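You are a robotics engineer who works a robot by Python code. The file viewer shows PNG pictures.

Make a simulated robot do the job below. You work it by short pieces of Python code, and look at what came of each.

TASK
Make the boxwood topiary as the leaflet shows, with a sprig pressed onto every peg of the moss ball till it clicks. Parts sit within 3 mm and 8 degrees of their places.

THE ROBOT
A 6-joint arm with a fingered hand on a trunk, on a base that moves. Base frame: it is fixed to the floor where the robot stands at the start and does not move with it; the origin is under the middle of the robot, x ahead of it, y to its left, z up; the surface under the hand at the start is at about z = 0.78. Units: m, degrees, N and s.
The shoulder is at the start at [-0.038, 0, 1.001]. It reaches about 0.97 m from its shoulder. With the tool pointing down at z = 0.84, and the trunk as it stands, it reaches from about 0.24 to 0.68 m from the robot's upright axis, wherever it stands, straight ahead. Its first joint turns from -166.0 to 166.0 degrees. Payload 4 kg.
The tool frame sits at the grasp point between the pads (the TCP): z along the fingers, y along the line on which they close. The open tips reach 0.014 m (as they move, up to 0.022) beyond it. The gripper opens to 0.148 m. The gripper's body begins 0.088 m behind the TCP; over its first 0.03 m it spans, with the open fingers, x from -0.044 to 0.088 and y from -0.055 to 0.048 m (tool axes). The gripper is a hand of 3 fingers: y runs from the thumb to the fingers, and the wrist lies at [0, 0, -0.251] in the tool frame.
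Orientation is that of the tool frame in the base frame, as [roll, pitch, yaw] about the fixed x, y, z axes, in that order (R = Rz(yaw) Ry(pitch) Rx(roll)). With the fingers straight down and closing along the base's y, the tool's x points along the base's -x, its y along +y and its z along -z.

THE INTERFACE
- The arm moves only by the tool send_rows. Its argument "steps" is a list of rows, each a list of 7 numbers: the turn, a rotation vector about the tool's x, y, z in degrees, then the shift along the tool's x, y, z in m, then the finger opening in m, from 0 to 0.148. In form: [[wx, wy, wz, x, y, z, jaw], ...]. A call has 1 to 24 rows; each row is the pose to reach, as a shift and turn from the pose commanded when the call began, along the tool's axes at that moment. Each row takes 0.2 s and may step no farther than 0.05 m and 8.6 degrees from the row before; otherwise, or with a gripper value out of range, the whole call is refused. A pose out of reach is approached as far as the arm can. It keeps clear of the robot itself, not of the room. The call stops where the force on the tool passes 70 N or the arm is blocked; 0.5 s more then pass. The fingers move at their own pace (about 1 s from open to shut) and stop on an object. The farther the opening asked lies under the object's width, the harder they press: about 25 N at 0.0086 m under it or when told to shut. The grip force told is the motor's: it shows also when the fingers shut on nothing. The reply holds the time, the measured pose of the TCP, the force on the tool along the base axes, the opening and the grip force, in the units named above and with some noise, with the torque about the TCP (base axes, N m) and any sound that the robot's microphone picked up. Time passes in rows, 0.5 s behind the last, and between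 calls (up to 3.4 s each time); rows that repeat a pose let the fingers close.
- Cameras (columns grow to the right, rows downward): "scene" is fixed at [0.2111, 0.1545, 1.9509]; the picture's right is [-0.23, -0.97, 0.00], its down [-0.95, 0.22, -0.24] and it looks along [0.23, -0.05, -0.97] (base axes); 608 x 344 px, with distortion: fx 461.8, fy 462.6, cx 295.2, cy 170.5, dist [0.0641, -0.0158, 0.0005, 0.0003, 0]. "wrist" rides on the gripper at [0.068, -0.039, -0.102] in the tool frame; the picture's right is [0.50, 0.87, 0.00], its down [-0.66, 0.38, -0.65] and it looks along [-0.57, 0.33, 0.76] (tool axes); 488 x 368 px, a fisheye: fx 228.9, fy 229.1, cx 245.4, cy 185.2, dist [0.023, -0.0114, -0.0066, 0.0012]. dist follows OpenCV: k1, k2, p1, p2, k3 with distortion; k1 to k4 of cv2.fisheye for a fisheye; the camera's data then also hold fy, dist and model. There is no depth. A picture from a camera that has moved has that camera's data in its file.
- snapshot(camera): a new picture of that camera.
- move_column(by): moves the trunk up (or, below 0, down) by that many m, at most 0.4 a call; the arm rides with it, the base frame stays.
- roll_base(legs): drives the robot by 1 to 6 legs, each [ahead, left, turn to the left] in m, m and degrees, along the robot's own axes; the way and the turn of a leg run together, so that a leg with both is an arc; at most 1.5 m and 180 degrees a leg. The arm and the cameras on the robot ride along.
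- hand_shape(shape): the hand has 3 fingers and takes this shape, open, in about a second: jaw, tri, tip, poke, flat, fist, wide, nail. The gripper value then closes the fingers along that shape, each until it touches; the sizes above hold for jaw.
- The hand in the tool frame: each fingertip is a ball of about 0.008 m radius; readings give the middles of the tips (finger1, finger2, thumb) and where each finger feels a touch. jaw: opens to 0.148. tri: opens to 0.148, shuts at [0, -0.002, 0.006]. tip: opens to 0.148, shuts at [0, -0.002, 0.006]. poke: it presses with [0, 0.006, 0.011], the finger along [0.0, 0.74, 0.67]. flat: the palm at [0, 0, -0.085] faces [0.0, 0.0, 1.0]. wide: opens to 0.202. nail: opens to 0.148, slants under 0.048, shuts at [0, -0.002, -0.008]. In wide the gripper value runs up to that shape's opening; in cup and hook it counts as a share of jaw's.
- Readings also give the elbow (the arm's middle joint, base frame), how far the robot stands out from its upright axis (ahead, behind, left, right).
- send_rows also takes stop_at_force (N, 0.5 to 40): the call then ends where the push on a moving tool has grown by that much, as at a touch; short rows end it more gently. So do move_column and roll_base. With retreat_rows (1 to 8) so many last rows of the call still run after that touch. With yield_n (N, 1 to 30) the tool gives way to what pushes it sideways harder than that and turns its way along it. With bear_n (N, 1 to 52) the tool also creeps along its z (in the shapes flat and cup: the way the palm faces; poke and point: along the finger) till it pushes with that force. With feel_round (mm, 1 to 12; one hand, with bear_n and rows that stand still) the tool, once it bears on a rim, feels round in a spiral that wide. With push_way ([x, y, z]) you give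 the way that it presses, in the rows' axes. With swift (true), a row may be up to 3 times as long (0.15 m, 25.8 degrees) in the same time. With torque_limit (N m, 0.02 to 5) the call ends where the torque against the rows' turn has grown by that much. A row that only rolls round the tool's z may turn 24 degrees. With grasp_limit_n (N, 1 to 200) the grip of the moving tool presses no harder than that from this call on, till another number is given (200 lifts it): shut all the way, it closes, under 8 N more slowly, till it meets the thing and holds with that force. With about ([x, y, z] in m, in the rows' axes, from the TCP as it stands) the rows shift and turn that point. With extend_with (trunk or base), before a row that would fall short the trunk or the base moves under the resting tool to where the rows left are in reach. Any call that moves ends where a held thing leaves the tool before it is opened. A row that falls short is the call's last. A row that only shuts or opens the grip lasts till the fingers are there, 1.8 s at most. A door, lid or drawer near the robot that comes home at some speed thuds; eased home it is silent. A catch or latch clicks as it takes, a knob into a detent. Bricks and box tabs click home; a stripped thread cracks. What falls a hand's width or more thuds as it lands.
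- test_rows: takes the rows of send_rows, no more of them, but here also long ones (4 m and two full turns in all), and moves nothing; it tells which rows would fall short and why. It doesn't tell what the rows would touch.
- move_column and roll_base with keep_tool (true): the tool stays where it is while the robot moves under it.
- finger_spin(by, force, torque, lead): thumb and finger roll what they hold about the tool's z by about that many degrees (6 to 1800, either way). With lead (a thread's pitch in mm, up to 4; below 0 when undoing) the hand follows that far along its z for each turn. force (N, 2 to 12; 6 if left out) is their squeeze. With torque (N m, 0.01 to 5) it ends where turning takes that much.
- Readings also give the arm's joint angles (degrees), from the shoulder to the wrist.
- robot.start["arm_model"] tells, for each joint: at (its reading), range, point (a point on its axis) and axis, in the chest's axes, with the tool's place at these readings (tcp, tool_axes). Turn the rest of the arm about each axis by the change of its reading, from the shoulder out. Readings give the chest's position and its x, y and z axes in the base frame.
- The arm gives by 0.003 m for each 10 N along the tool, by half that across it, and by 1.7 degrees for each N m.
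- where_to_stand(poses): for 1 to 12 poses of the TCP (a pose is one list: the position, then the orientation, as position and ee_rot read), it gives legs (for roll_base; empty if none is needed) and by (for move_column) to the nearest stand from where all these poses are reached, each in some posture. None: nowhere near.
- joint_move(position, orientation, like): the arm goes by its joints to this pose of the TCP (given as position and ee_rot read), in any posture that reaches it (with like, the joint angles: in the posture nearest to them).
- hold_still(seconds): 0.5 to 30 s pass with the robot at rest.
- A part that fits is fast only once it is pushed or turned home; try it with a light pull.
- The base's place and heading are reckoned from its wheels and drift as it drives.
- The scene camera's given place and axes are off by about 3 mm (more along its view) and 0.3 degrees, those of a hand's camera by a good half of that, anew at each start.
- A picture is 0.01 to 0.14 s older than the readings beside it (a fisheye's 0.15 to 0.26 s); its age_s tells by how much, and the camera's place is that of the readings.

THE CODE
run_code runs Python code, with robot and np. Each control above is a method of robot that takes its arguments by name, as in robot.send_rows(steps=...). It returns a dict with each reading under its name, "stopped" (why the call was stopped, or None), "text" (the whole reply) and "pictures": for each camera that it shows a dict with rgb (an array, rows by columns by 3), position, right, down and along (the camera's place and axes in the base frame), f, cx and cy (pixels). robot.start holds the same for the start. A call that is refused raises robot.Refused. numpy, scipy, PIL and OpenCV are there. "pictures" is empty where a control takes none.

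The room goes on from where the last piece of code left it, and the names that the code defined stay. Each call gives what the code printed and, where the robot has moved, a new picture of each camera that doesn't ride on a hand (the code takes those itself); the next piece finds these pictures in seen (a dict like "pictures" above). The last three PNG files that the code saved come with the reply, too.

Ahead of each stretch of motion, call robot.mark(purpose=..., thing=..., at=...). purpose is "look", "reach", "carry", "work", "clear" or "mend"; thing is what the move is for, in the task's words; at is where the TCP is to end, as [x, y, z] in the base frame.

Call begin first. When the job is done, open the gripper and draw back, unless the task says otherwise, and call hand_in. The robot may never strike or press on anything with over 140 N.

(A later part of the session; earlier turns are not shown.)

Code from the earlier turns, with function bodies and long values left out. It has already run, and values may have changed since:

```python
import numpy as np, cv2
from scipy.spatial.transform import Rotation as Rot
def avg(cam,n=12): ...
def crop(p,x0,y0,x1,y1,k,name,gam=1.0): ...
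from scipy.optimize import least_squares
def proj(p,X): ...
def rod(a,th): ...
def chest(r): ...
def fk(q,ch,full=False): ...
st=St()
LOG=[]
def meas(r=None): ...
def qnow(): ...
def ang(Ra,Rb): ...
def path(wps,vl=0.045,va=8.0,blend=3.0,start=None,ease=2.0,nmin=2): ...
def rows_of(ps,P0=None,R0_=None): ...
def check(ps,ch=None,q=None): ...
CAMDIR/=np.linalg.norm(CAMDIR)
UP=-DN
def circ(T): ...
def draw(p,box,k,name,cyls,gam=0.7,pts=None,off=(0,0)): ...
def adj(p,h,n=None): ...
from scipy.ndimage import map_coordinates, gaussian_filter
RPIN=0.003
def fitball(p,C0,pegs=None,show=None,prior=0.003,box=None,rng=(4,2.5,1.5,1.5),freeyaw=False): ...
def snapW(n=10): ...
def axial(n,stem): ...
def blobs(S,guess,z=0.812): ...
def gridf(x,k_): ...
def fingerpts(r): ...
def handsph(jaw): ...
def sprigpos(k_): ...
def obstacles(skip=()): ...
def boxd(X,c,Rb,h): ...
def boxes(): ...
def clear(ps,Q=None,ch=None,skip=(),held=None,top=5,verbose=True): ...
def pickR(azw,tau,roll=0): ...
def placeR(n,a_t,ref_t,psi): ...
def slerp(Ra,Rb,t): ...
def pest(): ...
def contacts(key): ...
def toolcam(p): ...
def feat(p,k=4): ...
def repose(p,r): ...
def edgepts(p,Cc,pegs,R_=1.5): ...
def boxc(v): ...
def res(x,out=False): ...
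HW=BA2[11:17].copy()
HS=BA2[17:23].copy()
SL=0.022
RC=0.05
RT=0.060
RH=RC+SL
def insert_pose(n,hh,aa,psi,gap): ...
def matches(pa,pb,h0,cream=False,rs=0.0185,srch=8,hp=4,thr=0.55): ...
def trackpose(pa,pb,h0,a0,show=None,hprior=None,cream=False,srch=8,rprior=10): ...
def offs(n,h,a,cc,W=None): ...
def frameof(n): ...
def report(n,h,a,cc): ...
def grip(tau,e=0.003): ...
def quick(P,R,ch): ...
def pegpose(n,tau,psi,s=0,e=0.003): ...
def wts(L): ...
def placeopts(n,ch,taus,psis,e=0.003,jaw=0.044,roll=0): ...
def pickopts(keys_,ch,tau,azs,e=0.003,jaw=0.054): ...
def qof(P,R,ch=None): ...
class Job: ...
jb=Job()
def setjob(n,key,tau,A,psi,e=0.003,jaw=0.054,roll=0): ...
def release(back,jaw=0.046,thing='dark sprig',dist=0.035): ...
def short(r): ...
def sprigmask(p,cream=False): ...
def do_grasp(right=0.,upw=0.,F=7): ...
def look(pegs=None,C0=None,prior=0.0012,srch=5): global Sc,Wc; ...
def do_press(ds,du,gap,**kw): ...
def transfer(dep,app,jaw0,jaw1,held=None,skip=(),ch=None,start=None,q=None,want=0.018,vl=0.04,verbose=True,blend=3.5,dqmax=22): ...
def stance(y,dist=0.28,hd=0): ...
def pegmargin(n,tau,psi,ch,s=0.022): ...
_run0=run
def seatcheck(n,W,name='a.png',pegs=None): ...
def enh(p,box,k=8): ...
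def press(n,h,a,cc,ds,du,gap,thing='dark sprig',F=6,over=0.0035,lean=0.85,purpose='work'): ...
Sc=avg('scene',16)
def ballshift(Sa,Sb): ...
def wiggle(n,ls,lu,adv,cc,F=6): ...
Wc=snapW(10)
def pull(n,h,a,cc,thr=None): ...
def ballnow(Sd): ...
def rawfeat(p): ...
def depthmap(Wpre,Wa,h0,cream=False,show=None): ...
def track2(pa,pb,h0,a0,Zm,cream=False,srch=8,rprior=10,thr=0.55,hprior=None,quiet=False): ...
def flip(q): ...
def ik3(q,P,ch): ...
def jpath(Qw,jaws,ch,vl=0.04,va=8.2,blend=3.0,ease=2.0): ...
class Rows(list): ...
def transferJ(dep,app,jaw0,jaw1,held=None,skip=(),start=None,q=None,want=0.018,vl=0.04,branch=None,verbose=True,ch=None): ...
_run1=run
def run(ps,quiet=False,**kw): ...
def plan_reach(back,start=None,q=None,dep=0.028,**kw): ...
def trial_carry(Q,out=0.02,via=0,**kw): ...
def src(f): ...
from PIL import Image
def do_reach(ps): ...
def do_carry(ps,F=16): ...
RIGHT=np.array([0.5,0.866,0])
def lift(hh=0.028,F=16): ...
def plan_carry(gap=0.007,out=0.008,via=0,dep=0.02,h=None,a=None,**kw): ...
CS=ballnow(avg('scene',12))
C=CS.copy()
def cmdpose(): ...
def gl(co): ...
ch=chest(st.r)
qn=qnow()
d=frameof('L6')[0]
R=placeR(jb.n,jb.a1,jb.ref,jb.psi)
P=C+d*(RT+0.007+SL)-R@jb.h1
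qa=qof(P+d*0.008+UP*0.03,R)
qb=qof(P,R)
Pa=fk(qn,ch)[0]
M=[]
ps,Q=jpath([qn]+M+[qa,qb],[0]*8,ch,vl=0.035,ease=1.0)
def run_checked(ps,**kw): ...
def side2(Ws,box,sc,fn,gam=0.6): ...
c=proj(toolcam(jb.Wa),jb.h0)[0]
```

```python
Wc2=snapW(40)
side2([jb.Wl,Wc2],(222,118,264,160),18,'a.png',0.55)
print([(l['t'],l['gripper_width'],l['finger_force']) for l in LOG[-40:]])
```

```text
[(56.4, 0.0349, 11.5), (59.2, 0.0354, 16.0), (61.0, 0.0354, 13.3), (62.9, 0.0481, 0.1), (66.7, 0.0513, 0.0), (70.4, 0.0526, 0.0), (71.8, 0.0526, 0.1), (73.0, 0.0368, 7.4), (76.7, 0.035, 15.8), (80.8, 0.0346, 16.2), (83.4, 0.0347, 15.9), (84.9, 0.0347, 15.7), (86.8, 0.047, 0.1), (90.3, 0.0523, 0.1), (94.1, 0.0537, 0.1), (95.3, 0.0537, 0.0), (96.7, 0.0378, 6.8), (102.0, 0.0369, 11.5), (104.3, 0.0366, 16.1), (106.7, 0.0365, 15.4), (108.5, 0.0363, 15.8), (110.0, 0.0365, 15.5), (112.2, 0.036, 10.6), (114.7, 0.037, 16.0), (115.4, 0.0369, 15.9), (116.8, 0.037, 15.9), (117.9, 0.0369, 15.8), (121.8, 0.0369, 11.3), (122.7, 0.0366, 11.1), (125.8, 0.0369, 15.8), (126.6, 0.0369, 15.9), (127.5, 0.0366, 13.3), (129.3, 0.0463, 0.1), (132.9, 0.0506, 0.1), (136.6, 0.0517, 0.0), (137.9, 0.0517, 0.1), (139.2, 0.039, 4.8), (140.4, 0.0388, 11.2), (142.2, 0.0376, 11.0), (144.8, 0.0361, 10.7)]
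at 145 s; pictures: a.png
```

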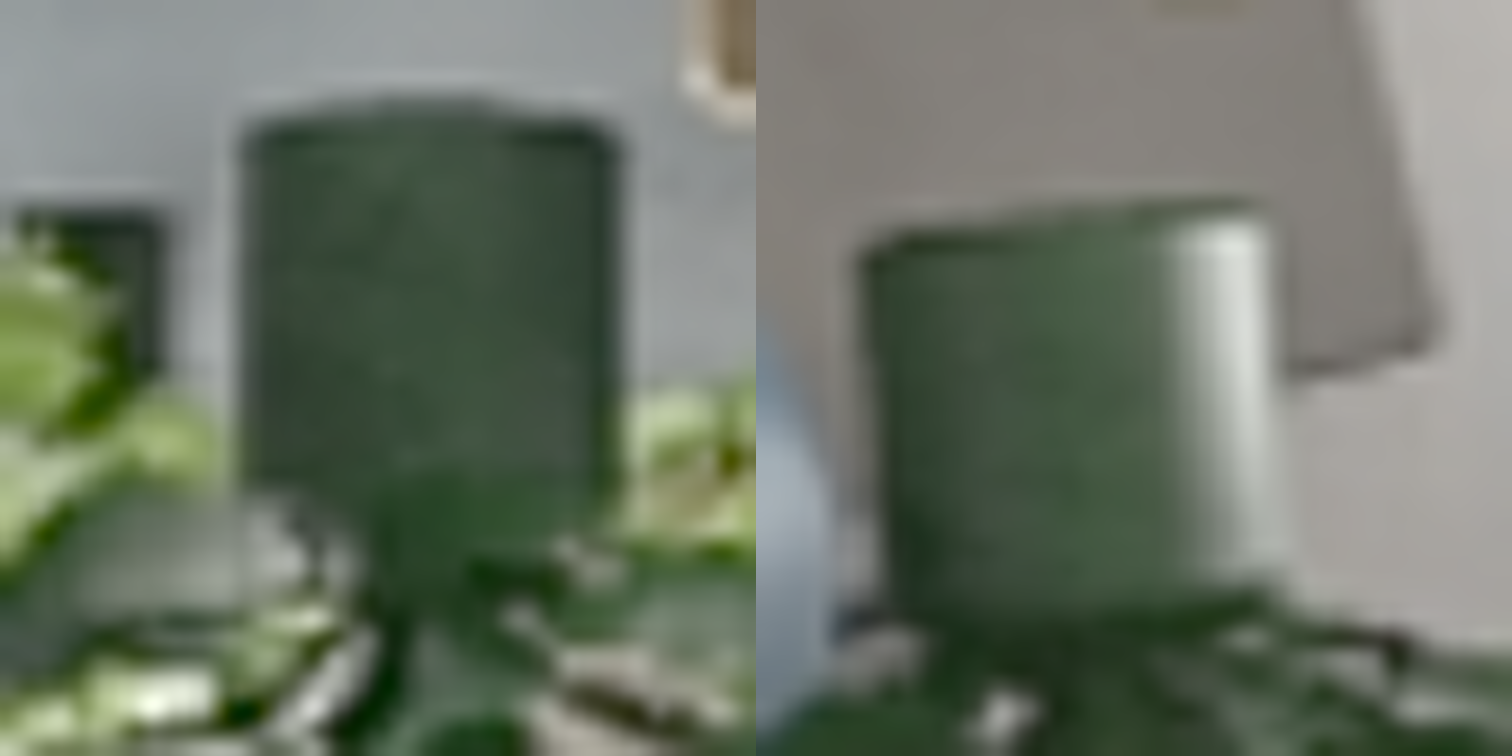

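```python
def fitstem(p,h,a,RS=0.006,L=0.010,depth=None,sdd=0.003,tiltp=None,show=None,rng_=(3,2,1.5,1.5),grow=0.):
    cam=toolcam(p);im=np.asarray(p['rgb'],np.float32);E=h-a*SL;E0=E.copy();a_0=a.copy();vw=E-cam['position'];D0=np.linalg.norm(vw) if depth is None else depth;vw/=np.linalg.norm(vw)
    e1=np.cross(a,vw);e1/=np.linalg.norm(e1);e2=np.cross(a,e1);x=np.zeros(5)
    def pose(x): aa=a_0+e1*np.radians(x[3])+e2*np.radians(x[4]);return E0+x[:3]*1e-3,aa/np.linalg.norm(aa)
    def pts(x):
        E,aa=pose(x);v=cam['position']-E;s=v@aa;w=v-aa*s;Dn=np.linalg.norm(w);w/=Dn;u=np.cross(aa,w);k=RS/Dn;X=[]
        for sg in (-1,1): X+=[E+aa*t+RS*(w*k+sg*u*np.sqrt(1-k*k)) for t in np.linspace(0.0012,L,12)]
        X+=[E+RS*(u*c_+np.sign(s)*w*np.sqrt(1-c_*c_)) for c_ in np.linspace(-0.8,0.8,15)]
        return proj(cam,np.array(X))
    for R_ in rng_:
        q=pts(x);t=q[11]-q[0]+q[23]-q[12];t/=np.linalg.norm(t);n=np.array([t[1],-t[0]]);n*=np.sign(n@(q[0]-q[12]));N=np.array([n]*12+[-n]*12+[-t]*15);U=[];Wt=[]
        for qi,ni in zip(q,N):
            s=np.arange(-R_-0.75,R_+0.76,0.125);uv=qi+np.outer(s,ni);pr=np.array([map_coordinates(im[...,k],uv.T[::-1],order=3) for k in range(3)]).T
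            g=np.linalg.norm(pr[8:]-pr[:-8],axis=1);sm=s[4:-4];j=np.argmax(g*np.exp(-(sm/(R_*1.5))**2));w_=np.clip(g-0.7*g[j],0,None)*(np.abs(sm-sm[j])<0.9)
            U.append(qi+ni*(w_@sm/w_.sum()));Wt.append(min(1,g[j]/40))
        U=np.array(U);Wt=np.array(Wt)
        def rs(x):
            E,aa=pose(x);return np.r_[(((pts(x)-U)*N).sum(1)+grow)*Wt/0.25,(np.linalg.norm(E-cam['position'])-D0)/sdd,x[3]/15,x[4]/(tiltp or 15)]
        f=least_squares(rs,x,loss='soft_l1');x=f.x
    E,aa=pose(x);v=cam['position']-E;print('stem end',E,'dist %.1f'%(np.linalg.norm(v)*1e3),'view %.1f'%np.degrees(np.arcsin(v@aa/np.linalg.norm(v))),'x',x.round(1),'sd',np.sqrt(np.diag(np.linalg.inv(f.jac.T@f.jac))).round(1),'rms',(np.std(f.fun[:-3])*0.25).round(2),'h',E+aa*SL)
    if show:
        c=proj(cam,E+aa*0.006)[0];box=(int(c[0])-22,int(c[1])-20,int(c[0])+22,int(c[1])+20);o=draw(cam,box,20,None,[(E+aa*SL,-aa,0.010,SL,RS)],gam=0.55)
        for u_ in (U-box[:2]+.5)*20-.5: cv2.circle(o,tuple(np.round(u_).astype(int)),3,(255,255,0),-1)
        Image.fromarray(o).save(show)
    return E+aa*SL,aa
for W_ in (jb.Wa,jb.Wb,jb.Wl): fitstem(W_,jb.h1,jb.a1,L=0.007,sdd=0.02,show='a.png')
print('model',jb.h1-jb.a1*SL,np.linalg.norm(jb.h1-jb.a1*SL-toolcam(Wc2)['position']))
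cam=toolcam(Wc2)
ag=rod(RIGHT,np.radians(11.5))@jb.a1
if (ag-jb.a1)@CAMDIR>0: ag=rod(RIGHT,np.radians(-11.5))@jb.a1
ag=ag+RIGHT*np.radians(3.5);ag/=np.linalg.norm(ag)
f=least_squares(lambda E:np.r_[proj(cam,E)[0]-[238.8,129.8],(np.linalg.norm(E-cam['position'])-0.1277)*1e3],jb.h1-jb.a1*SL);print('guess',f.x,f.x+ag*SL)
hs,as_=fitstem(Wc2,f.x+ag*SL,ag,sdd=0.02,show='b.png',rng_=(1.5,1.2,1.2))
offs('L6',hs,as_,jb.Cw);offs('L6',f.x+ag*SL,ag,jb.Cw)
```

```text
stem end [ 0.0182 -0.0106  0.0148] dist 128.7 view 3.4 x [ 3.2 -1.7 -5.1  0.  -8.6] sd [0.3 0.2 0.6 0.6 2.6] rms 0.03 h [ 0.0016 -0.0008  0.0042]
stem end [ 0.0181 -0.0105  0.0148] dist 128.8 view 4.3 x [ 3.1 -1.7 -5.1 -0.1 -7.7] sd [0.3 0.2 0.6 0.6 2.8] rms 0.04 h [ 0.0016 -0.0009  0.0039]
stem end [ 0.017  -0.0098  0.0142] dist 128.9 view 16.4 x [ 2.  -0.9 -5.6 -0.6  5.2] sd [0.4 0.2 0.6 0.6 3.3] rms 0.13 h [ 0.0028 -0.0017 -0.0006]
model [ 0.015  -0.0088  0.0199] 0.13488313800734944
guess [ 0.0139 -0.0123  0.0122] [-0.0025 -0.0011  0.0027]
stem end [ 0.0141 -0.0125  0.0083] dist 124.1 view -20.0 x [  0.2  -0.3  -3.9  -1.3 -18.8] sd [0.4 0.2 1.  0.8 4.2] rms 0.47 h [-0.0044 -0.001   0.0054]
gap 12.0 side -9.3 up 7.2 | lean side 16.1 up -23.8
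gap 9.9 side -7.5 up 4.5 | lean side 9.2 up -8.3
at 145 s; pictures: a.png, b.png
```

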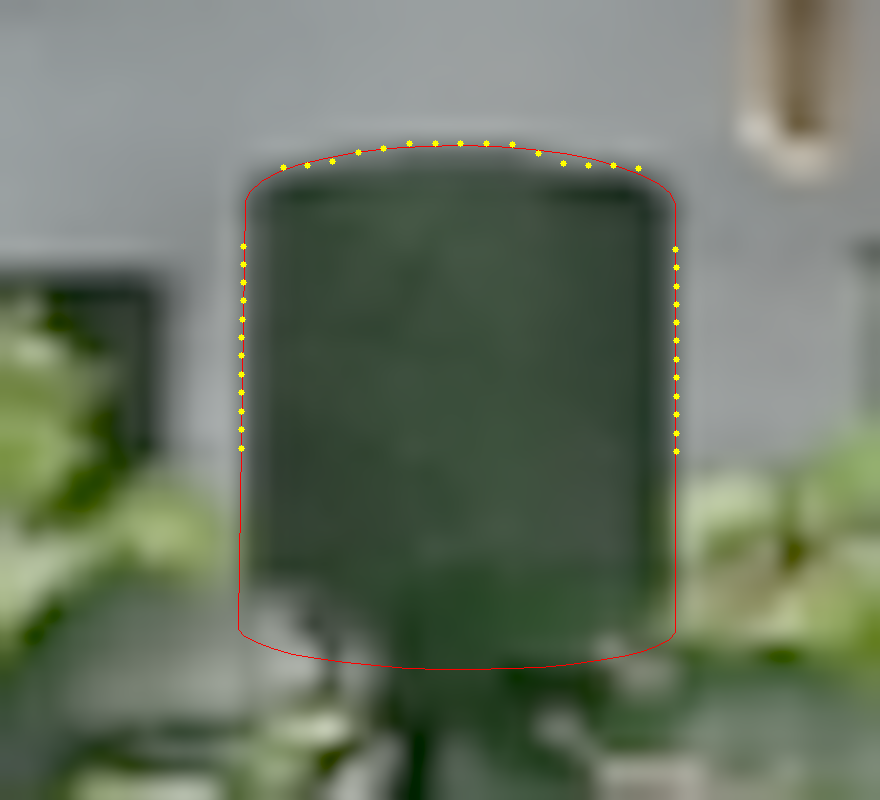

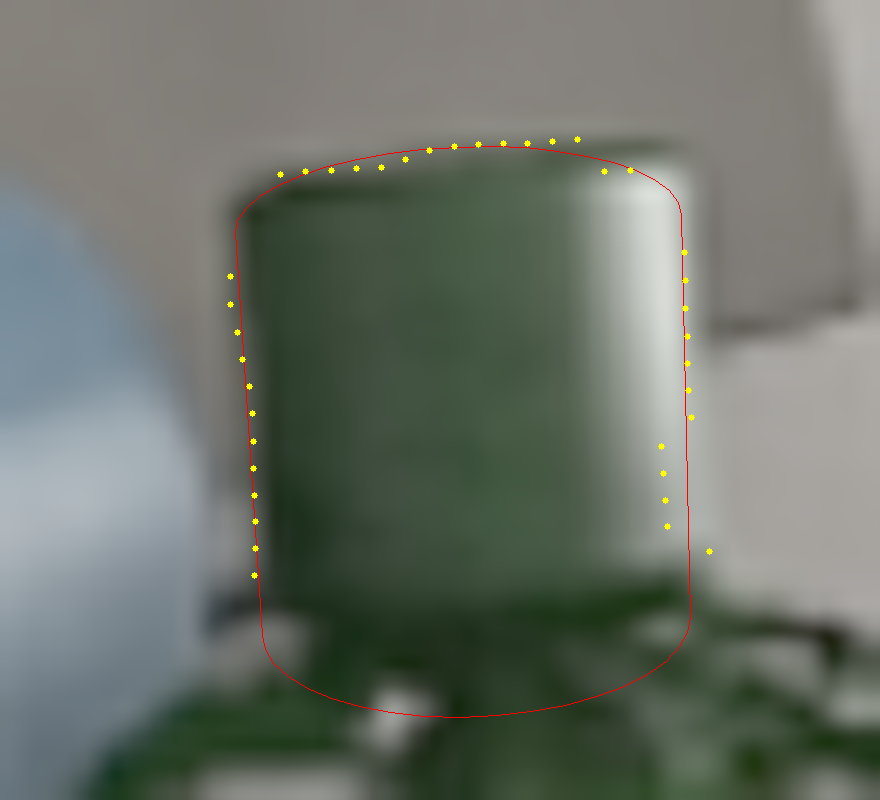

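```python
Sc=avg('scene',30);d,side,up=frameof('L6')
hg=np.array([-0.0025,-0.0011,0.0027])
def sceneover(h,a,fn='b.png',Sx=None,W_=None,half=16,k=24):
    W_=W_ or Wc;d=frameof(jb.n)[0];cam=adj(Sx or Sc,HS);sh=CS-jb.Cw;c=proj(cam,CS+d*0.072)[0];Hw=W_['P']+W_['R']@h;Aw=W_['R']@a
    return draw(cam,(int(c[0])-half,int(c[1])-half,int(c[0])+half,int(c[1])+half),k,fn,[(CS,d,RC,RT,RPIN),(Hw+sh,-Aw,0.010,SL,0.006,(255,255,0))],gam=0.6)
o=sceneover(hg,ag,None);cam=adj(Sc,HS);c=proj(cam,CS+d*0.072)[0];o2=draw(cam,(int(c[0])-16,int(c[1])-16,int(c[0])+16,int(c[1])+16),24,None,[],gam=0.6)
Image.fromarray(np.hstack([o,o2])).save('b.png')
side2([jb.Wl,Wc2],(200,135,295,212),9,'a.png',0.5)
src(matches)
```

```text
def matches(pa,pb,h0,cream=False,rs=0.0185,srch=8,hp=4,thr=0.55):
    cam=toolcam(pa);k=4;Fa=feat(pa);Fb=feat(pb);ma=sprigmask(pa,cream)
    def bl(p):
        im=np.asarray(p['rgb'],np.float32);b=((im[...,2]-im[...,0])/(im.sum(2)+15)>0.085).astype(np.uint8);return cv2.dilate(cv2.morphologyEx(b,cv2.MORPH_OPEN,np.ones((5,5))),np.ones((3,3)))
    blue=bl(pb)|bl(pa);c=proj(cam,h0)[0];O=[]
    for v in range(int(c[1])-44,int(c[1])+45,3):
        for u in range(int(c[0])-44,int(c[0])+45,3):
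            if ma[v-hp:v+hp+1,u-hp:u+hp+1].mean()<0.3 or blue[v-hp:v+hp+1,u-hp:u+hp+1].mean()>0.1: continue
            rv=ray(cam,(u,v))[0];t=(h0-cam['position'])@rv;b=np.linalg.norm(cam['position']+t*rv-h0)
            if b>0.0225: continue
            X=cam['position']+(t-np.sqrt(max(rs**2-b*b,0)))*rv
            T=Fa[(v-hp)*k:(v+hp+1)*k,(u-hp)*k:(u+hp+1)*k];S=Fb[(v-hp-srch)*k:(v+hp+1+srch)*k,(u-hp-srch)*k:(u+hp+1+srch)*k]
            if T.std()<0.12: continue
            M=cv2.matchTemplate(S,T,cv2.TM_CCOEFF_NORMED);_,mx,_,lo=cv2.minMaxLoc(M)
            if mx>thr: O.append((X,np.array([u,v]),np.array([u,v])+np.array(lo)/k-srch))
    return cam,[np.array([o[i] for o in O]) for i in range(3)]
at 145 s; pictures: b.png, a.png
```

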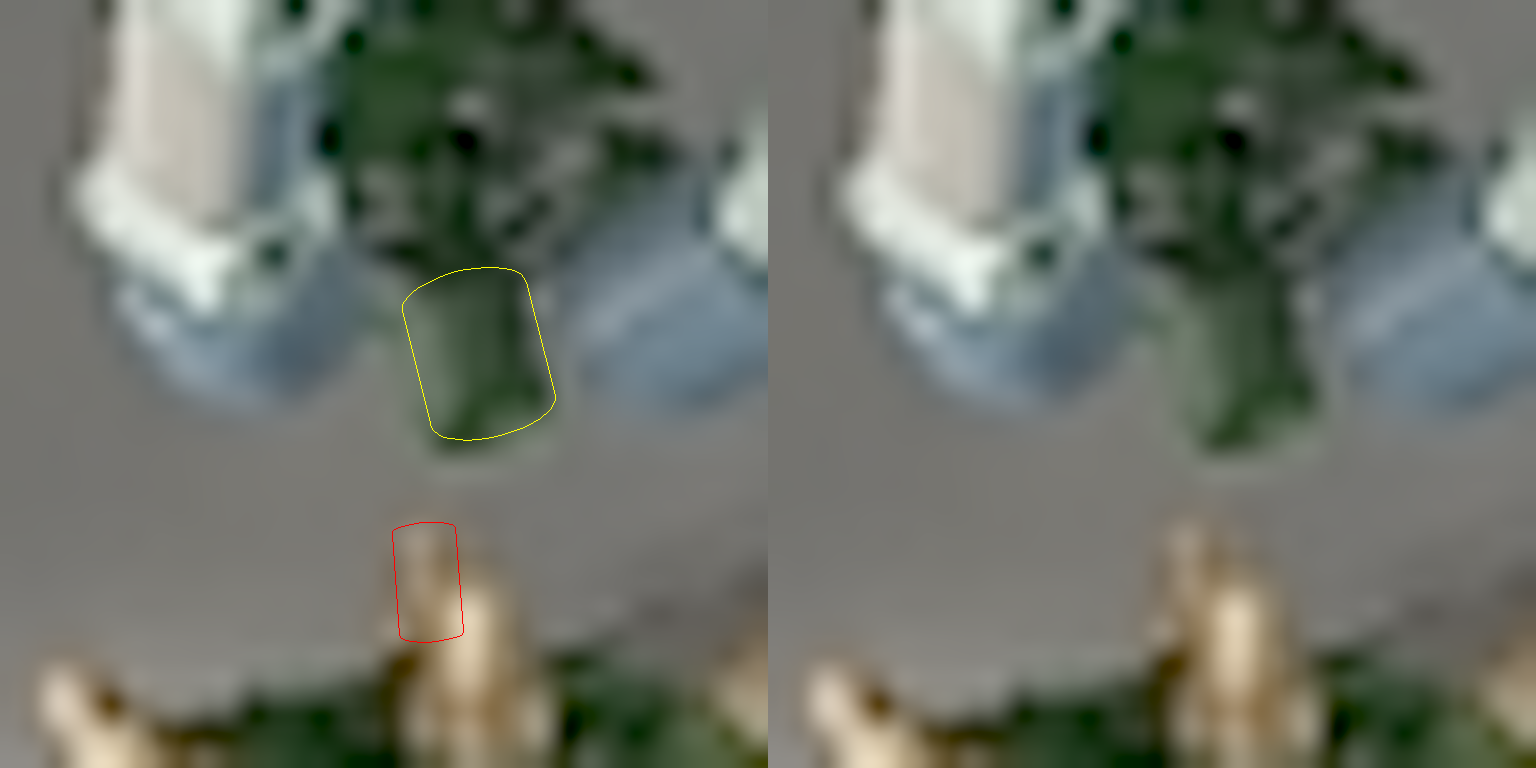

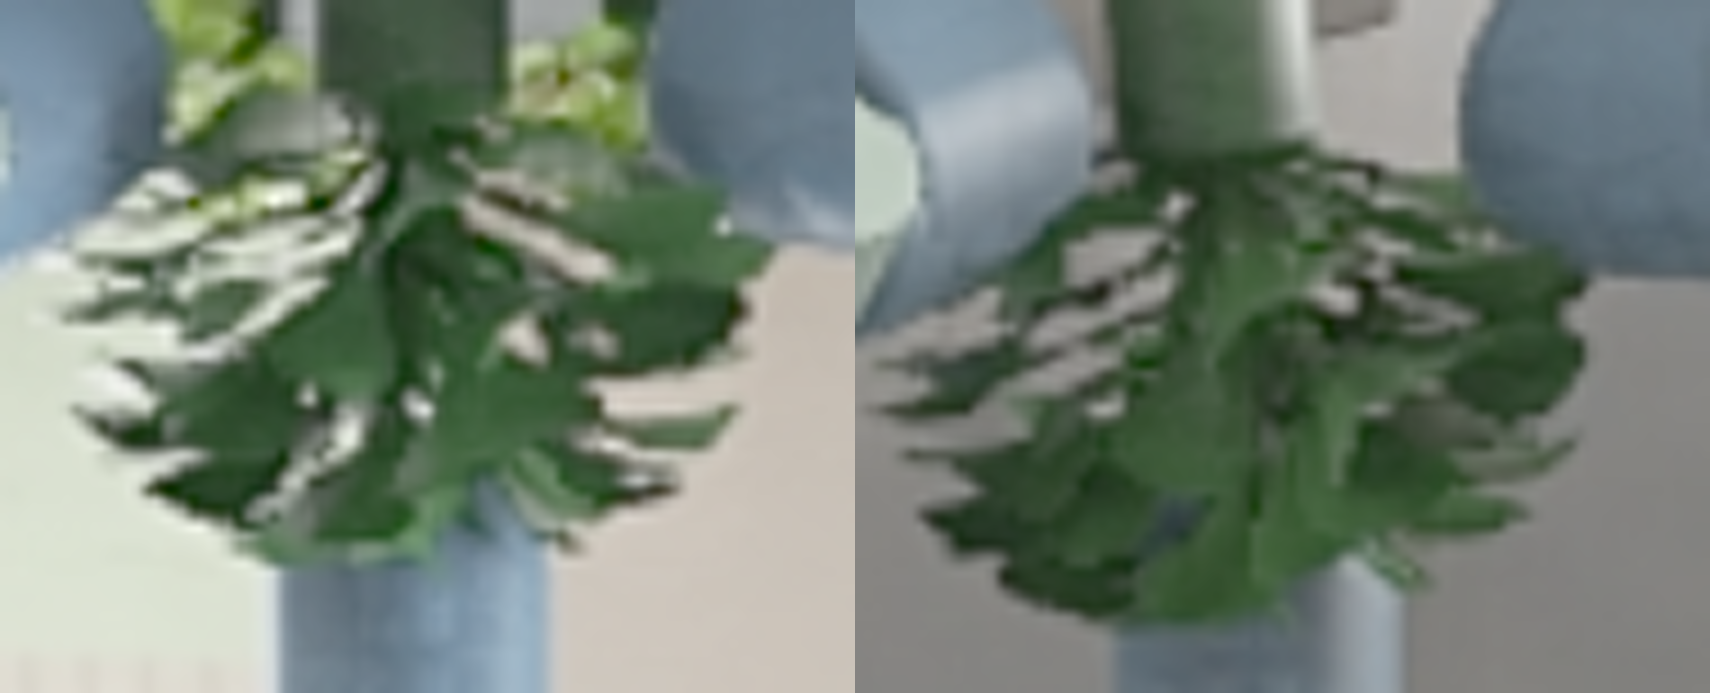

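```python
def align(h,a,gap=0.004,ds=0,du=0,cc=None,go=True,purpose='carry',lean=1.0):
    cc=jb.Cw if cc is None else cc;d,side,up=frameof(jb.n);Aw=Wc['R']@a;ax=np.cross(Aw,d);Rr=Rot.from_rotvec(ax*lean*np.arcsin(min(1,np.linalg.norm(ax)))/max(1e-9,np.linalg.norm(ax))).as_matrix();stem=h-a*SL
    Pd=cc+d*(RT+gap)+(side*ds+up*du)*1e-3-Rr@Wc['R']@stem;P=Pd+(Wc['Pcmd']-Wc['P']);R=Rr@st.R
    ps=path([(P,R,0)],vl=0.006,va=5,ease=1.0)
    Q=check(ps+[(P-d*(gap+0.01),R,0)]);clear([(Pd-d*(gap+0.01),R,0.036)],skip=[jb.n])
    if go:
        robot.mark(purpose=purpose,thing=jb.thing,at=list(P));r=run(ps,quiet=True);short(r)
ag2=ag*0.95+jb.a1*0.05;ag2/=np.linalg.norm(ag2);Eg=hg-ag*SL-CAMDIR*0.0002+np.array([0,0,0.0004]);hg2=Eg+ag2*SL
offs('L6',hg2,ag2,jb.Cw)
align(hg2,ag2,purpose='mend')
jb.Wb=Wc2;jb.h1,jb.a1=hg2,ag2
look(C0=jb.Cw)
```

```text
gap 9.8 side -7.2 up 4.1 | lean side 8.7 up -7.9
rows 5 ik err 0.0 margins [162.  53.  47. 130.  20. 102.] max dq [0.2 4.1 7.8 1.3 6.7 1.3] end [ -1.  53.  71.  34.  76. -70.]
clear mm: [('L5', -2.2, 'row0/s27'), ('ball', 4.2, 'row0/s24'), ('urn', 7.2, 'row0/s24'), ('L7', 12.6, 'row0/s0'), ('sL4', 13.0, 'row0/s30')]
t 146.1 stopped None heard None F [0.0, -0.5, 0.6] err [-0.2 -0.4  0.9] q [ -1.1  55.   66.7  33.8  78.5 -69.2] w 0.0368
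ball [0.4648 0.158  0.9436] d mm [ 0.1 -0.4  0.3] sd [0.1  0.16 0.25] n 125 ['L5', 'U2', 'U3', 'U4'] rms px 0.41 grow 0.24 dyaw 0.0
tips (array([-0.0023,  0.001 ,  0.0051]), np.float64(0.023705960007250712))
track: n 321 inl 204 shift [ 0.6 -0.5  0.6] rot [ 0.9 -0.7 -1.7] axis change 2.0 h [-0.002  -0.0016  0.0035] stem [ 0.0139 -0.0133  0.0133]
at grasp: gap 3.9 side 1.3 up -0.3 | lean side -0.5 up 0.3
tracked:  gap 2.9 side 0.7 up -1.0 | lean side 1.2 up 1.4
tracked vs model ball: gap 3.9 side 0.6 up -0.6 | lean side 1.2 up 1.4
picture right = side 0.85 up 0.52 ; toward camera = side -0.39 up 0.92
at 146 s; pictures: scene, a.png, b.png
```

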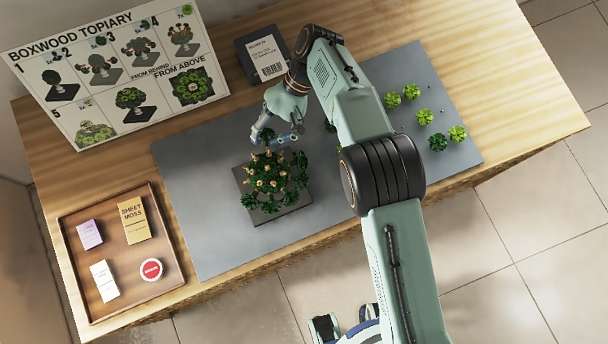

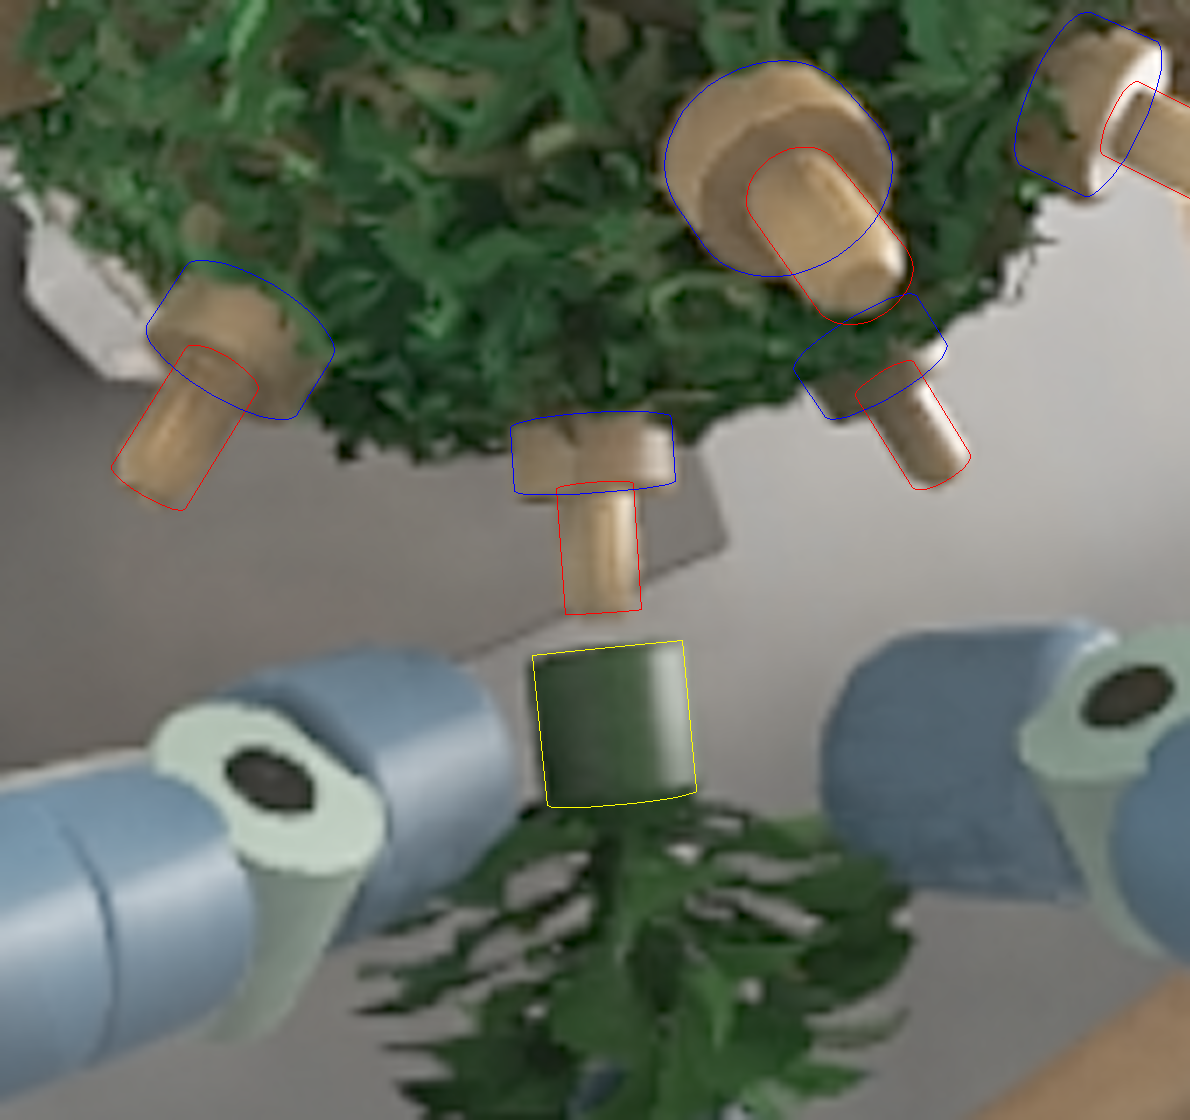

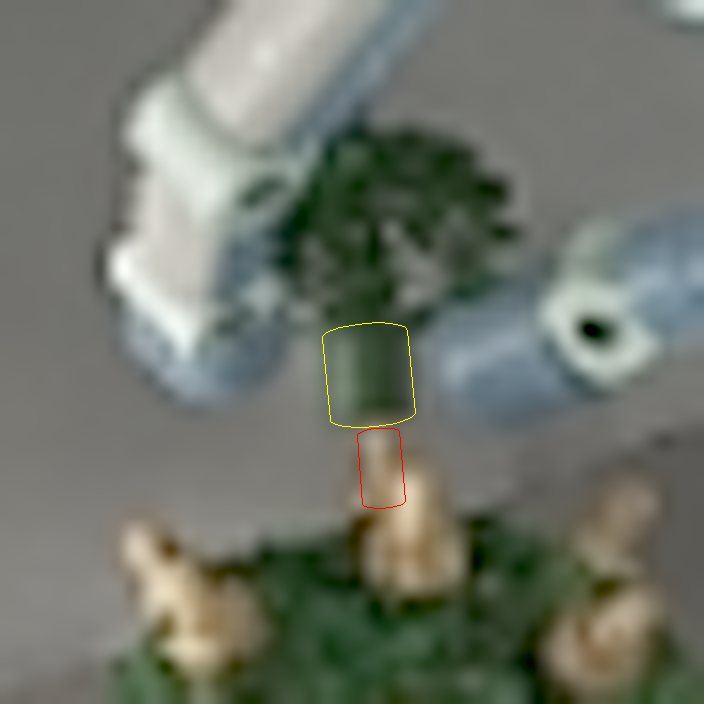

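```python
d,side,up=frameof('L6');stem=jb.h2-jb.a2*SL;ch=chest(st.r)
for sw in (-40,-30,-25,-20,-10,0,10,20,25,30,40):
    R=rod(d,np.radians(sw))@Wc['R'];P=jb.Cw+d*(RC-0.001)-R@stem
    L=clear([(P,R,0.033),(P+d*0.005,R,0.033)],skip=['L6'],verbose=False,top=3);L2=clear([(P,R,0.044)],skip=['L6'],verbose=False,top=1)
    m,q=quick(P,R,ch);print(sw,round(m),q.round(),[(n,round(float(v[0])*1e3,1),v[2]) for n,v in L],'open',L2[0][0],round(L2[0][1][0]*1e3,1))
```

```text
-40 28 [-14.  57.  56.   2.  87. -32.] [('L7', 3.7, 1), ('ball', 4.6, 24), ('L5', 8.3, 24)] open L7 0.7
-30 34 [-11.  54.  62.   9.  81. -40.] [('ball', 4.5, 24), ('L7', 5.5, 0), ('L5', 6.8, 25)] open L7 2.0
-25 36 [-10.  53.  64.  13.  79. -45.] [('ball', 4.5, 24), ('L5', 5.9, 26), ('L7', 6.4, 0)] open L5 1.9
-20 38 [ -8.  53.  66.  17.  77. -50.] [('L5', 4.1, 26), ('ball', 4.5, 24), ('L7', 7.6, 0)] open L5 0.5
-10 39 [ -4.  52.  69.  26.  76. -60.] [('L5', 1.2, 26), ('ball', 4.5, 24), ('urn', 9.4, 24)] open L5 -2.5
0 39 [ -1.  53.  71.  34.  76. -70.] [('L5', -1.3, 27), ('ball', 4.5, 24), ('urn', 8.1, 24)] open L5 -3.6
10 36 [  2.  55.  72.  42.  79. -80.] [('L5', -1.2, 27), ('ball', 4.5, 24), ('urn', 6.8, 24)] open L5 -2.1
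20 32 [  4.  58.  72.  49.  83. -89.] [('L5', 1.5, 27), ('ball', 4.4, 24), ('urn', 5.6, 24)] open L5 1.6
25 30 [  5.  59.  71.  52.  85. -93.] [('L5', 3.4, 28), ('ball', 4.4, 24), ('urn', 5.0, 24)] open urn 2.4
30 27 [  6.  61.  70.  55.  88. -97.] [('ball', 4.4, 24), ('urn', 4.5, 24), ('L5', 5.6, 28)] open urn 1.7
40 21 [   7.   66.   67.   61.   94. -103.] [('urn', 3.6, 24), ('ball', 4.4, 24), ('U3', 8.2, 3)] open urn 0.5
at 146 s; pictures: none, as the robot has not moved
```

```python
def align(h,a,gap=0.004,ds=0,du=0,cc=None,go=True,purpose='carry',lean=1.0,swing=0):
    cc=jb.Cw if cc is None else cc;d,side,up=frameof(jb.n);Aw=Wc['R']@a;ax=np.cross(Aw,d);R1=Rot.from_rotvec(ax*lean*np.arcsin(min(1,np.linalg.norm(ax)))/max(1e-9,np.linalg.norm(ax))).as_matrix();stem=h-a*SL
    E0=Wc['P']+Wc['R']@stem;E1_=cc+d*(RT+gap)+(side*ds+up*du)*1e-3;Rr=rod(d,np.radians(swing))@R1;wps=[]
    for t in (0.25,0.5,0.75,1):
        Rt=slerp(np.eye(3),Rr,t);Pd=E0*(1-t)+E1_*t-Rt@Wc['R']@stem;wps.append((Pd+(Wc['Pcmd']-Wc['P']),Rt@st.R,0))
    P,R,_=wps[-1];ps=path(wps,vl=0.006,va=7,ease=1.5,blend=0)
    Q=check(ps+[(P-d*(gap+0.01),R,0)]);clear([(Pd-d*(gap+0.01),R,0.034)],skip=[jb.n])
    if go:
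        robot.mark(purpose=purpose,thing=jb.thing,at=list(P));r=run(ps,quiet=True);short(r)
jb.Wb=Wc;jb.h1,jb.a1=jb.h2,jb.a2
align(jb.h2,jb.a2,gap=0.003,purpose='mend',swing=-27,lean=0.7)
look(C0=jb.Cw)
```

```text
rows 7 ik err 0.0 margins [154.  61.  55. 132.  32. 105.] max dq [1.8 2.3 4.8 4.7 2.6 5.9] end [-10.  54.  62.  12.  80. -42.]
clear mm: [('ball', 5.1, 'row0/s24'), ('L5', 6.5, 'row0/s25'), ('L7', 7.0, 'row0/s0'), ('urn', 12.3, 'row0/s24'), ('U3', 21.5, 'row0/s27')]
t 147.8 stopped None heard None F [0.3, -0.2, -0.7] err [-0.6 -0.2  0.8] q [ -9.6  56.4  57.8  11.8  83.1 -41.9] w 0.0374
ball [0.465  0.1572 0.9443] d mm [ 0.2 -0.8  0.7] sd [0.1  0.04 0.22] n 163 ['U2', 'U3', 'U4', 'U5'] rms px 0.39 grow 0.27 dyaw -0.0
tips (array([-0.0011,  0.0011,  0.0051]), np.float64(0.024750832987957178))
track: n 347 inl 291 shift [ 0.1 -0.5  0.2] rot [ 0.8 -0.7 -1.2] axis change 1.5 h [-0.0019 -0.0022  0.0038] stem [ 0.0136 -0.0143  0.0135]
at grasp: gap 2.8 side 0.2 up -0.5 | lean side 0.7 up 0.1
tracked:  gap 2.4 side -0.8 up -0.7 | lean side 2.2 up 0.4
tracked vs model ball: gap 3.8 side -1.6 up 0.4 | lean side 2.2 up 0.4
picture right = side 0.99 up 0.07 ; toward camera = side 0.11 up 0.99
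at 148 s; pictures: scene, a.png, b.png
```

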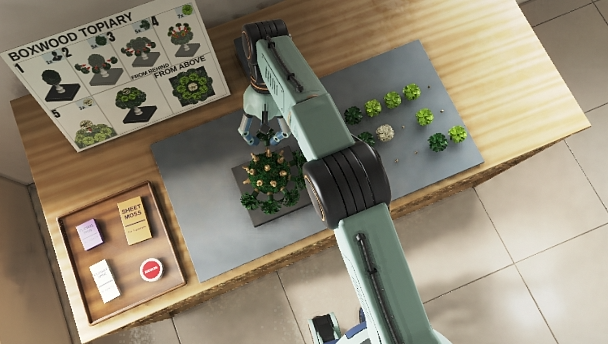

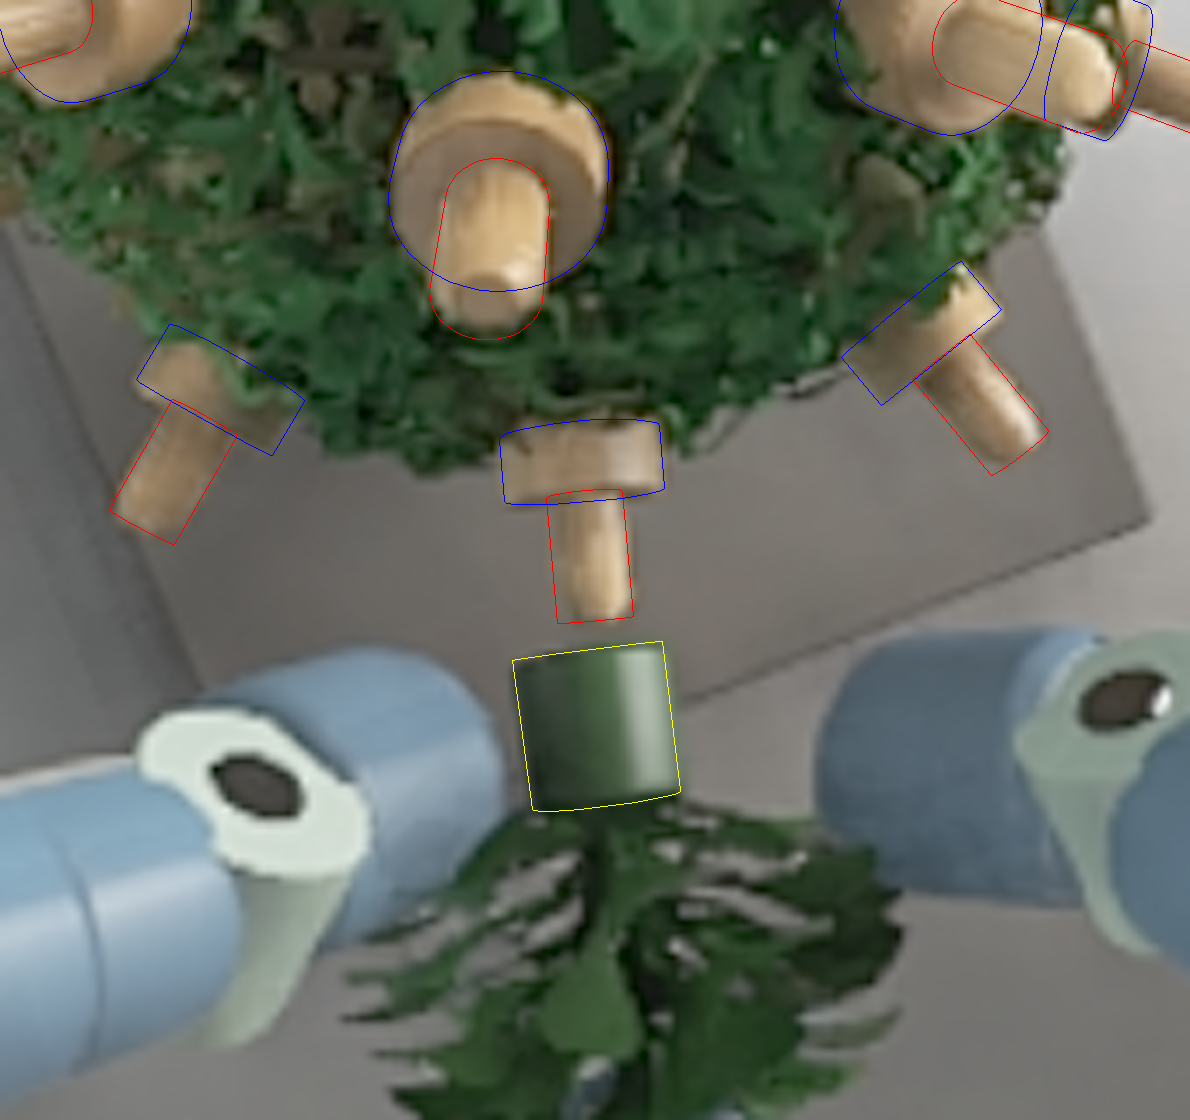

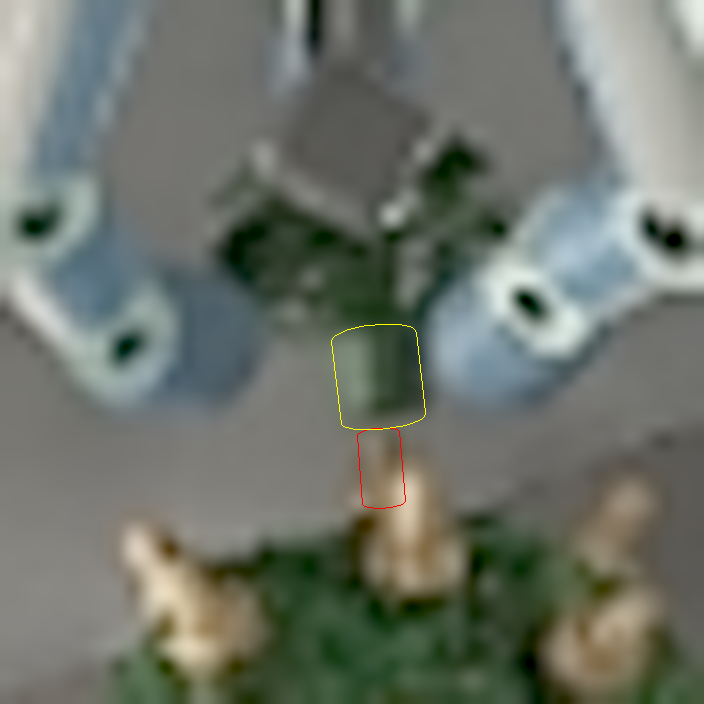

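```python
do_press(0.8,0.4,2.4,F=7,lean=1.0,over=0.005)
```

```text
press: turned 2.2 tips [[0.019, 0.013, 0.0039], [-0.0233, 0.0142, 0.0057], [0.0002, -0.0204, 0.0028]] grip 16.1 ['stopped in row 11'] 11
  seat gap -2.9 side 0.4 up -1.9 | F out 4.1 side 0.7 up -1.5 | heard snap | stopped True
pull: moved 1.0 mm []
  seat gap -1.9 side 1.6 up -1.4 | F out -1.3 side 1.3 up -3.5 | heard None | stopped False
HOME ['L3', 'L4', 'L2', 'L1', 'L0', 'L6']
plinth corners px [(0.61, -0.4, 0.938), (0.17, -0.88, 0.985), (-1.32, -0.96, 0.71), (-2.64, 8.27, 0.574)]
at 153 s; pictures: scene, a.png, b.png
```

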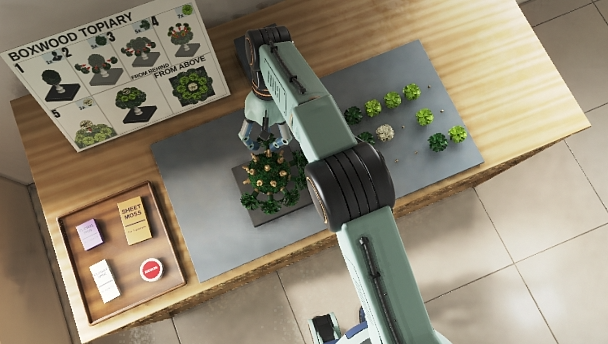

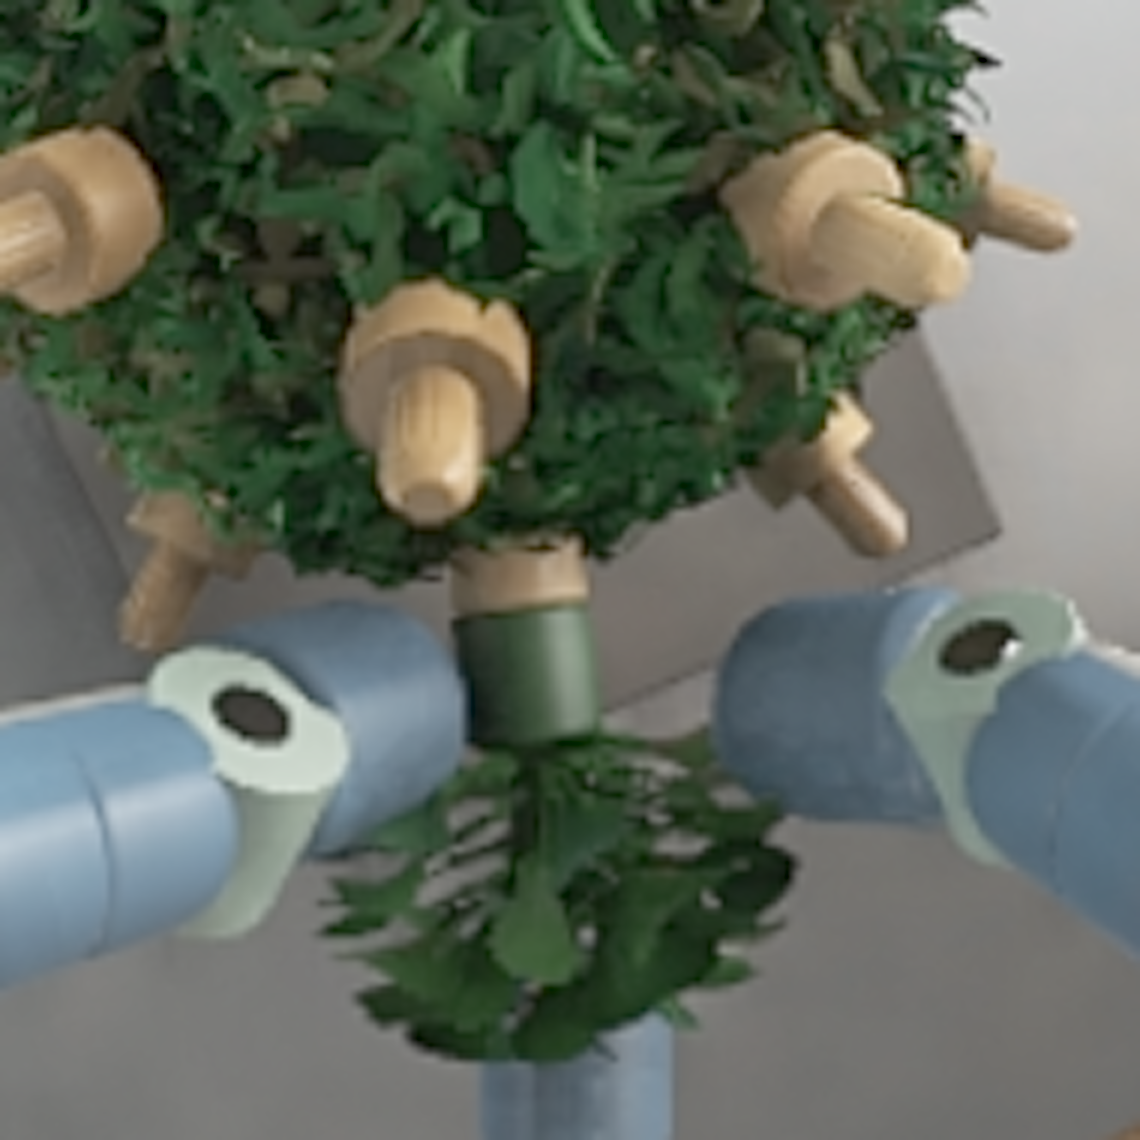

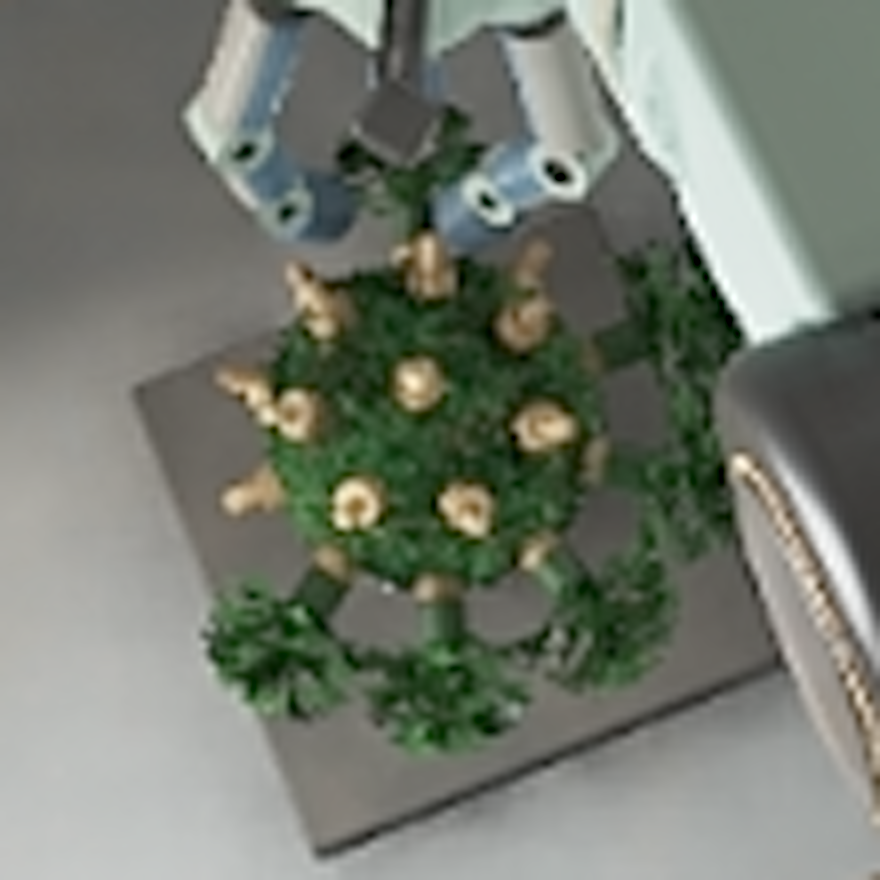

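```python
W=snapW(10);d,side,up=frameof('L6');Cw,_=fitball(adj(W,HW),jb.Cw,prior=0.002)
hs=W['R'].T@(Cw+d*RH-W['P']);print('sprig in tool',hs,'RH',RH,'tips',W['tips'].tolist())
C_keep=C.copy();C=Cw.copy()
def relcheck(P0,R,sh,back,jaws):
    out=[]
    for (t,s,j) in zip((0,0.004,0.012,0.022,0.035),(0.5,1,1,1,1),jaws):
        L=clear([(P0+sh*s+back*t,R,j)],verbose=False,top=2);out.append([(n,round(float(v[0])*1e3,1),v[2]) for n,v in L])
    return out
R=W['R']
for j0,j1 in ((0.046,0.046),(0.046,0.050),(0.050,0.050)):
  for f_ in (0,0.5,1):
    print(j0,j1,f_,relcheck(W['P'],R,R@(hs*[1,1,0])*f_,-R[:,2],(j0,j1,j1,j1,j1)))
C=C_keep
```

```text
ball [0.4651 0.1588 0.9443] d mm [0.1 1.6 0. ] sd [0.06 0.03 0.16] n 216 ['T', 'U1', 'U2', 'U3', 'U4', 'U5'] rms px 0.37 grow 0.32 dyaw -0.0
sprig in tool [-0.0022 -0.0014  0.002 ] RH 0.07200000000000001 tips [[0.0187, 0.012, 0.0035], [-0.0225, 0.0139, 0.0046], [0.0004, -0.0203, 0.004]]
0.046 0.046 0 [[('L5', -0.1, 24), ('ball', 1.0, 24)], [('sL6', 1.9, 24), ('L5', 2.2, 24)], [('sL6', 3.0, 24), ('ball', 7.7, 24)], [('sL6', 7.0, 24), ('ball', 14.5, 24)], [('sL6', 15.2, 24), ('U3', 23.0, 24)]]
0.046 0.046 0.5 [[('L5', -0.2, 24), ('ball', 1.4, 24)], [('L5', 2.1, 24), ('sL6', 2.6, 24)], [('sL6', 3.6, 24), ('L5', 7.6, 24)], [('sL6', 7.5, 24), ('ball', 15.1, 24)], [('sL6', 15.7, 24), ('U3', 24.1, 24)]]
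0.046 0.046 1 [[('L5', -0.5, 25), ('ball', 1.8, 24)], [('L5', 1.4, 24), ('sL6', 3.3, 24)], [('sL6', 4.3, 24), ('L5', 7.0, 24)], [('sL6', 8.2, 24), ('L5', 15.8, 24)], [('sL6', 16.1, 24), ('U3', 25.2, 24)]]
0.046 0.05 0 [[('L5', -0.1, 24), ('ball', 1.0, 24)], [('L5', 0.9, 24), ('ball', 2.7, 24)], [('sL6', 4.9, 24), ('L5', 7.0, 24)], [('sL6', 8.7, 24), ('ball', 14.2, 24)], [('sL6', 16.6, 24), ('U3', 23.1, 24)]]
0.046 0.05 0.5 [[('L5', -0.2, 24), ('ball', 1.4, 24)], [('L5', 0.5, 24), ('ball', 3.5, 24)], [('sL6', 5.6, 24), ('L5', 6.4, 24)], [('sL6', 9.3, 24), ('ball', 14.9, 24)], [('sL6', 17.1, 24), ('U3', 24.2, 24)]]
0.046 0.05 1 [[('L5', -0.5, 25), ('ball', 1.8, 24)], [('L5', -0.2, 24), ('ball', 4.4, 24)], [('L5', 5.9, 24), ('sL6', 6.3, 24)], [('sL6', 9.9, 24), ('L5', 15.0, 24)], [('sL6', 17.6, 24), ('ball', 25.2, 24)]]
0.05 0.05 0 [[('L5', -1.7, 24), ('ball', 0.6, 24)], [('L5', 0.9, 24), ('ball', 2.7, 24)], [('sL6', 4.9, 24), ('L5', 7.0, 24)], [('sL6', 8.7, 24), ('ball', 14.2, 24)], [('sL6', 16.6, 24), ('U3', 23.1, 24)]]
0.05 0.05 0.5 [[('L5', -1.7, 24), ('ball', 1.1, 24)], [('L5', 0.5, 24), ('ball', 3.5, 24)], [('sL6', 5.6, 24), ('L5', 6.4, 24)], [('sL6', 9.3, 24), ('ball', 14.9, 24)], [('sL6', 17.1, 24), ('U3', 24.2, 24)]]
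0.05 0.05 1 [[('L5', -1.7, 24), ('ball', 1.5, 24)], [('L5', -0.2, 24), ('ball', 4.4, 24)], [('L5', 5.9, 24), ('sL6', 6.3, 24)], [('sL6', 9.9, 24), ('L5', 15.0, 24)], [('sL6', 17.6, 24), ('ball', 25.2, 24)]]
at 153 s; pictures: none, as the robot has not moved
```

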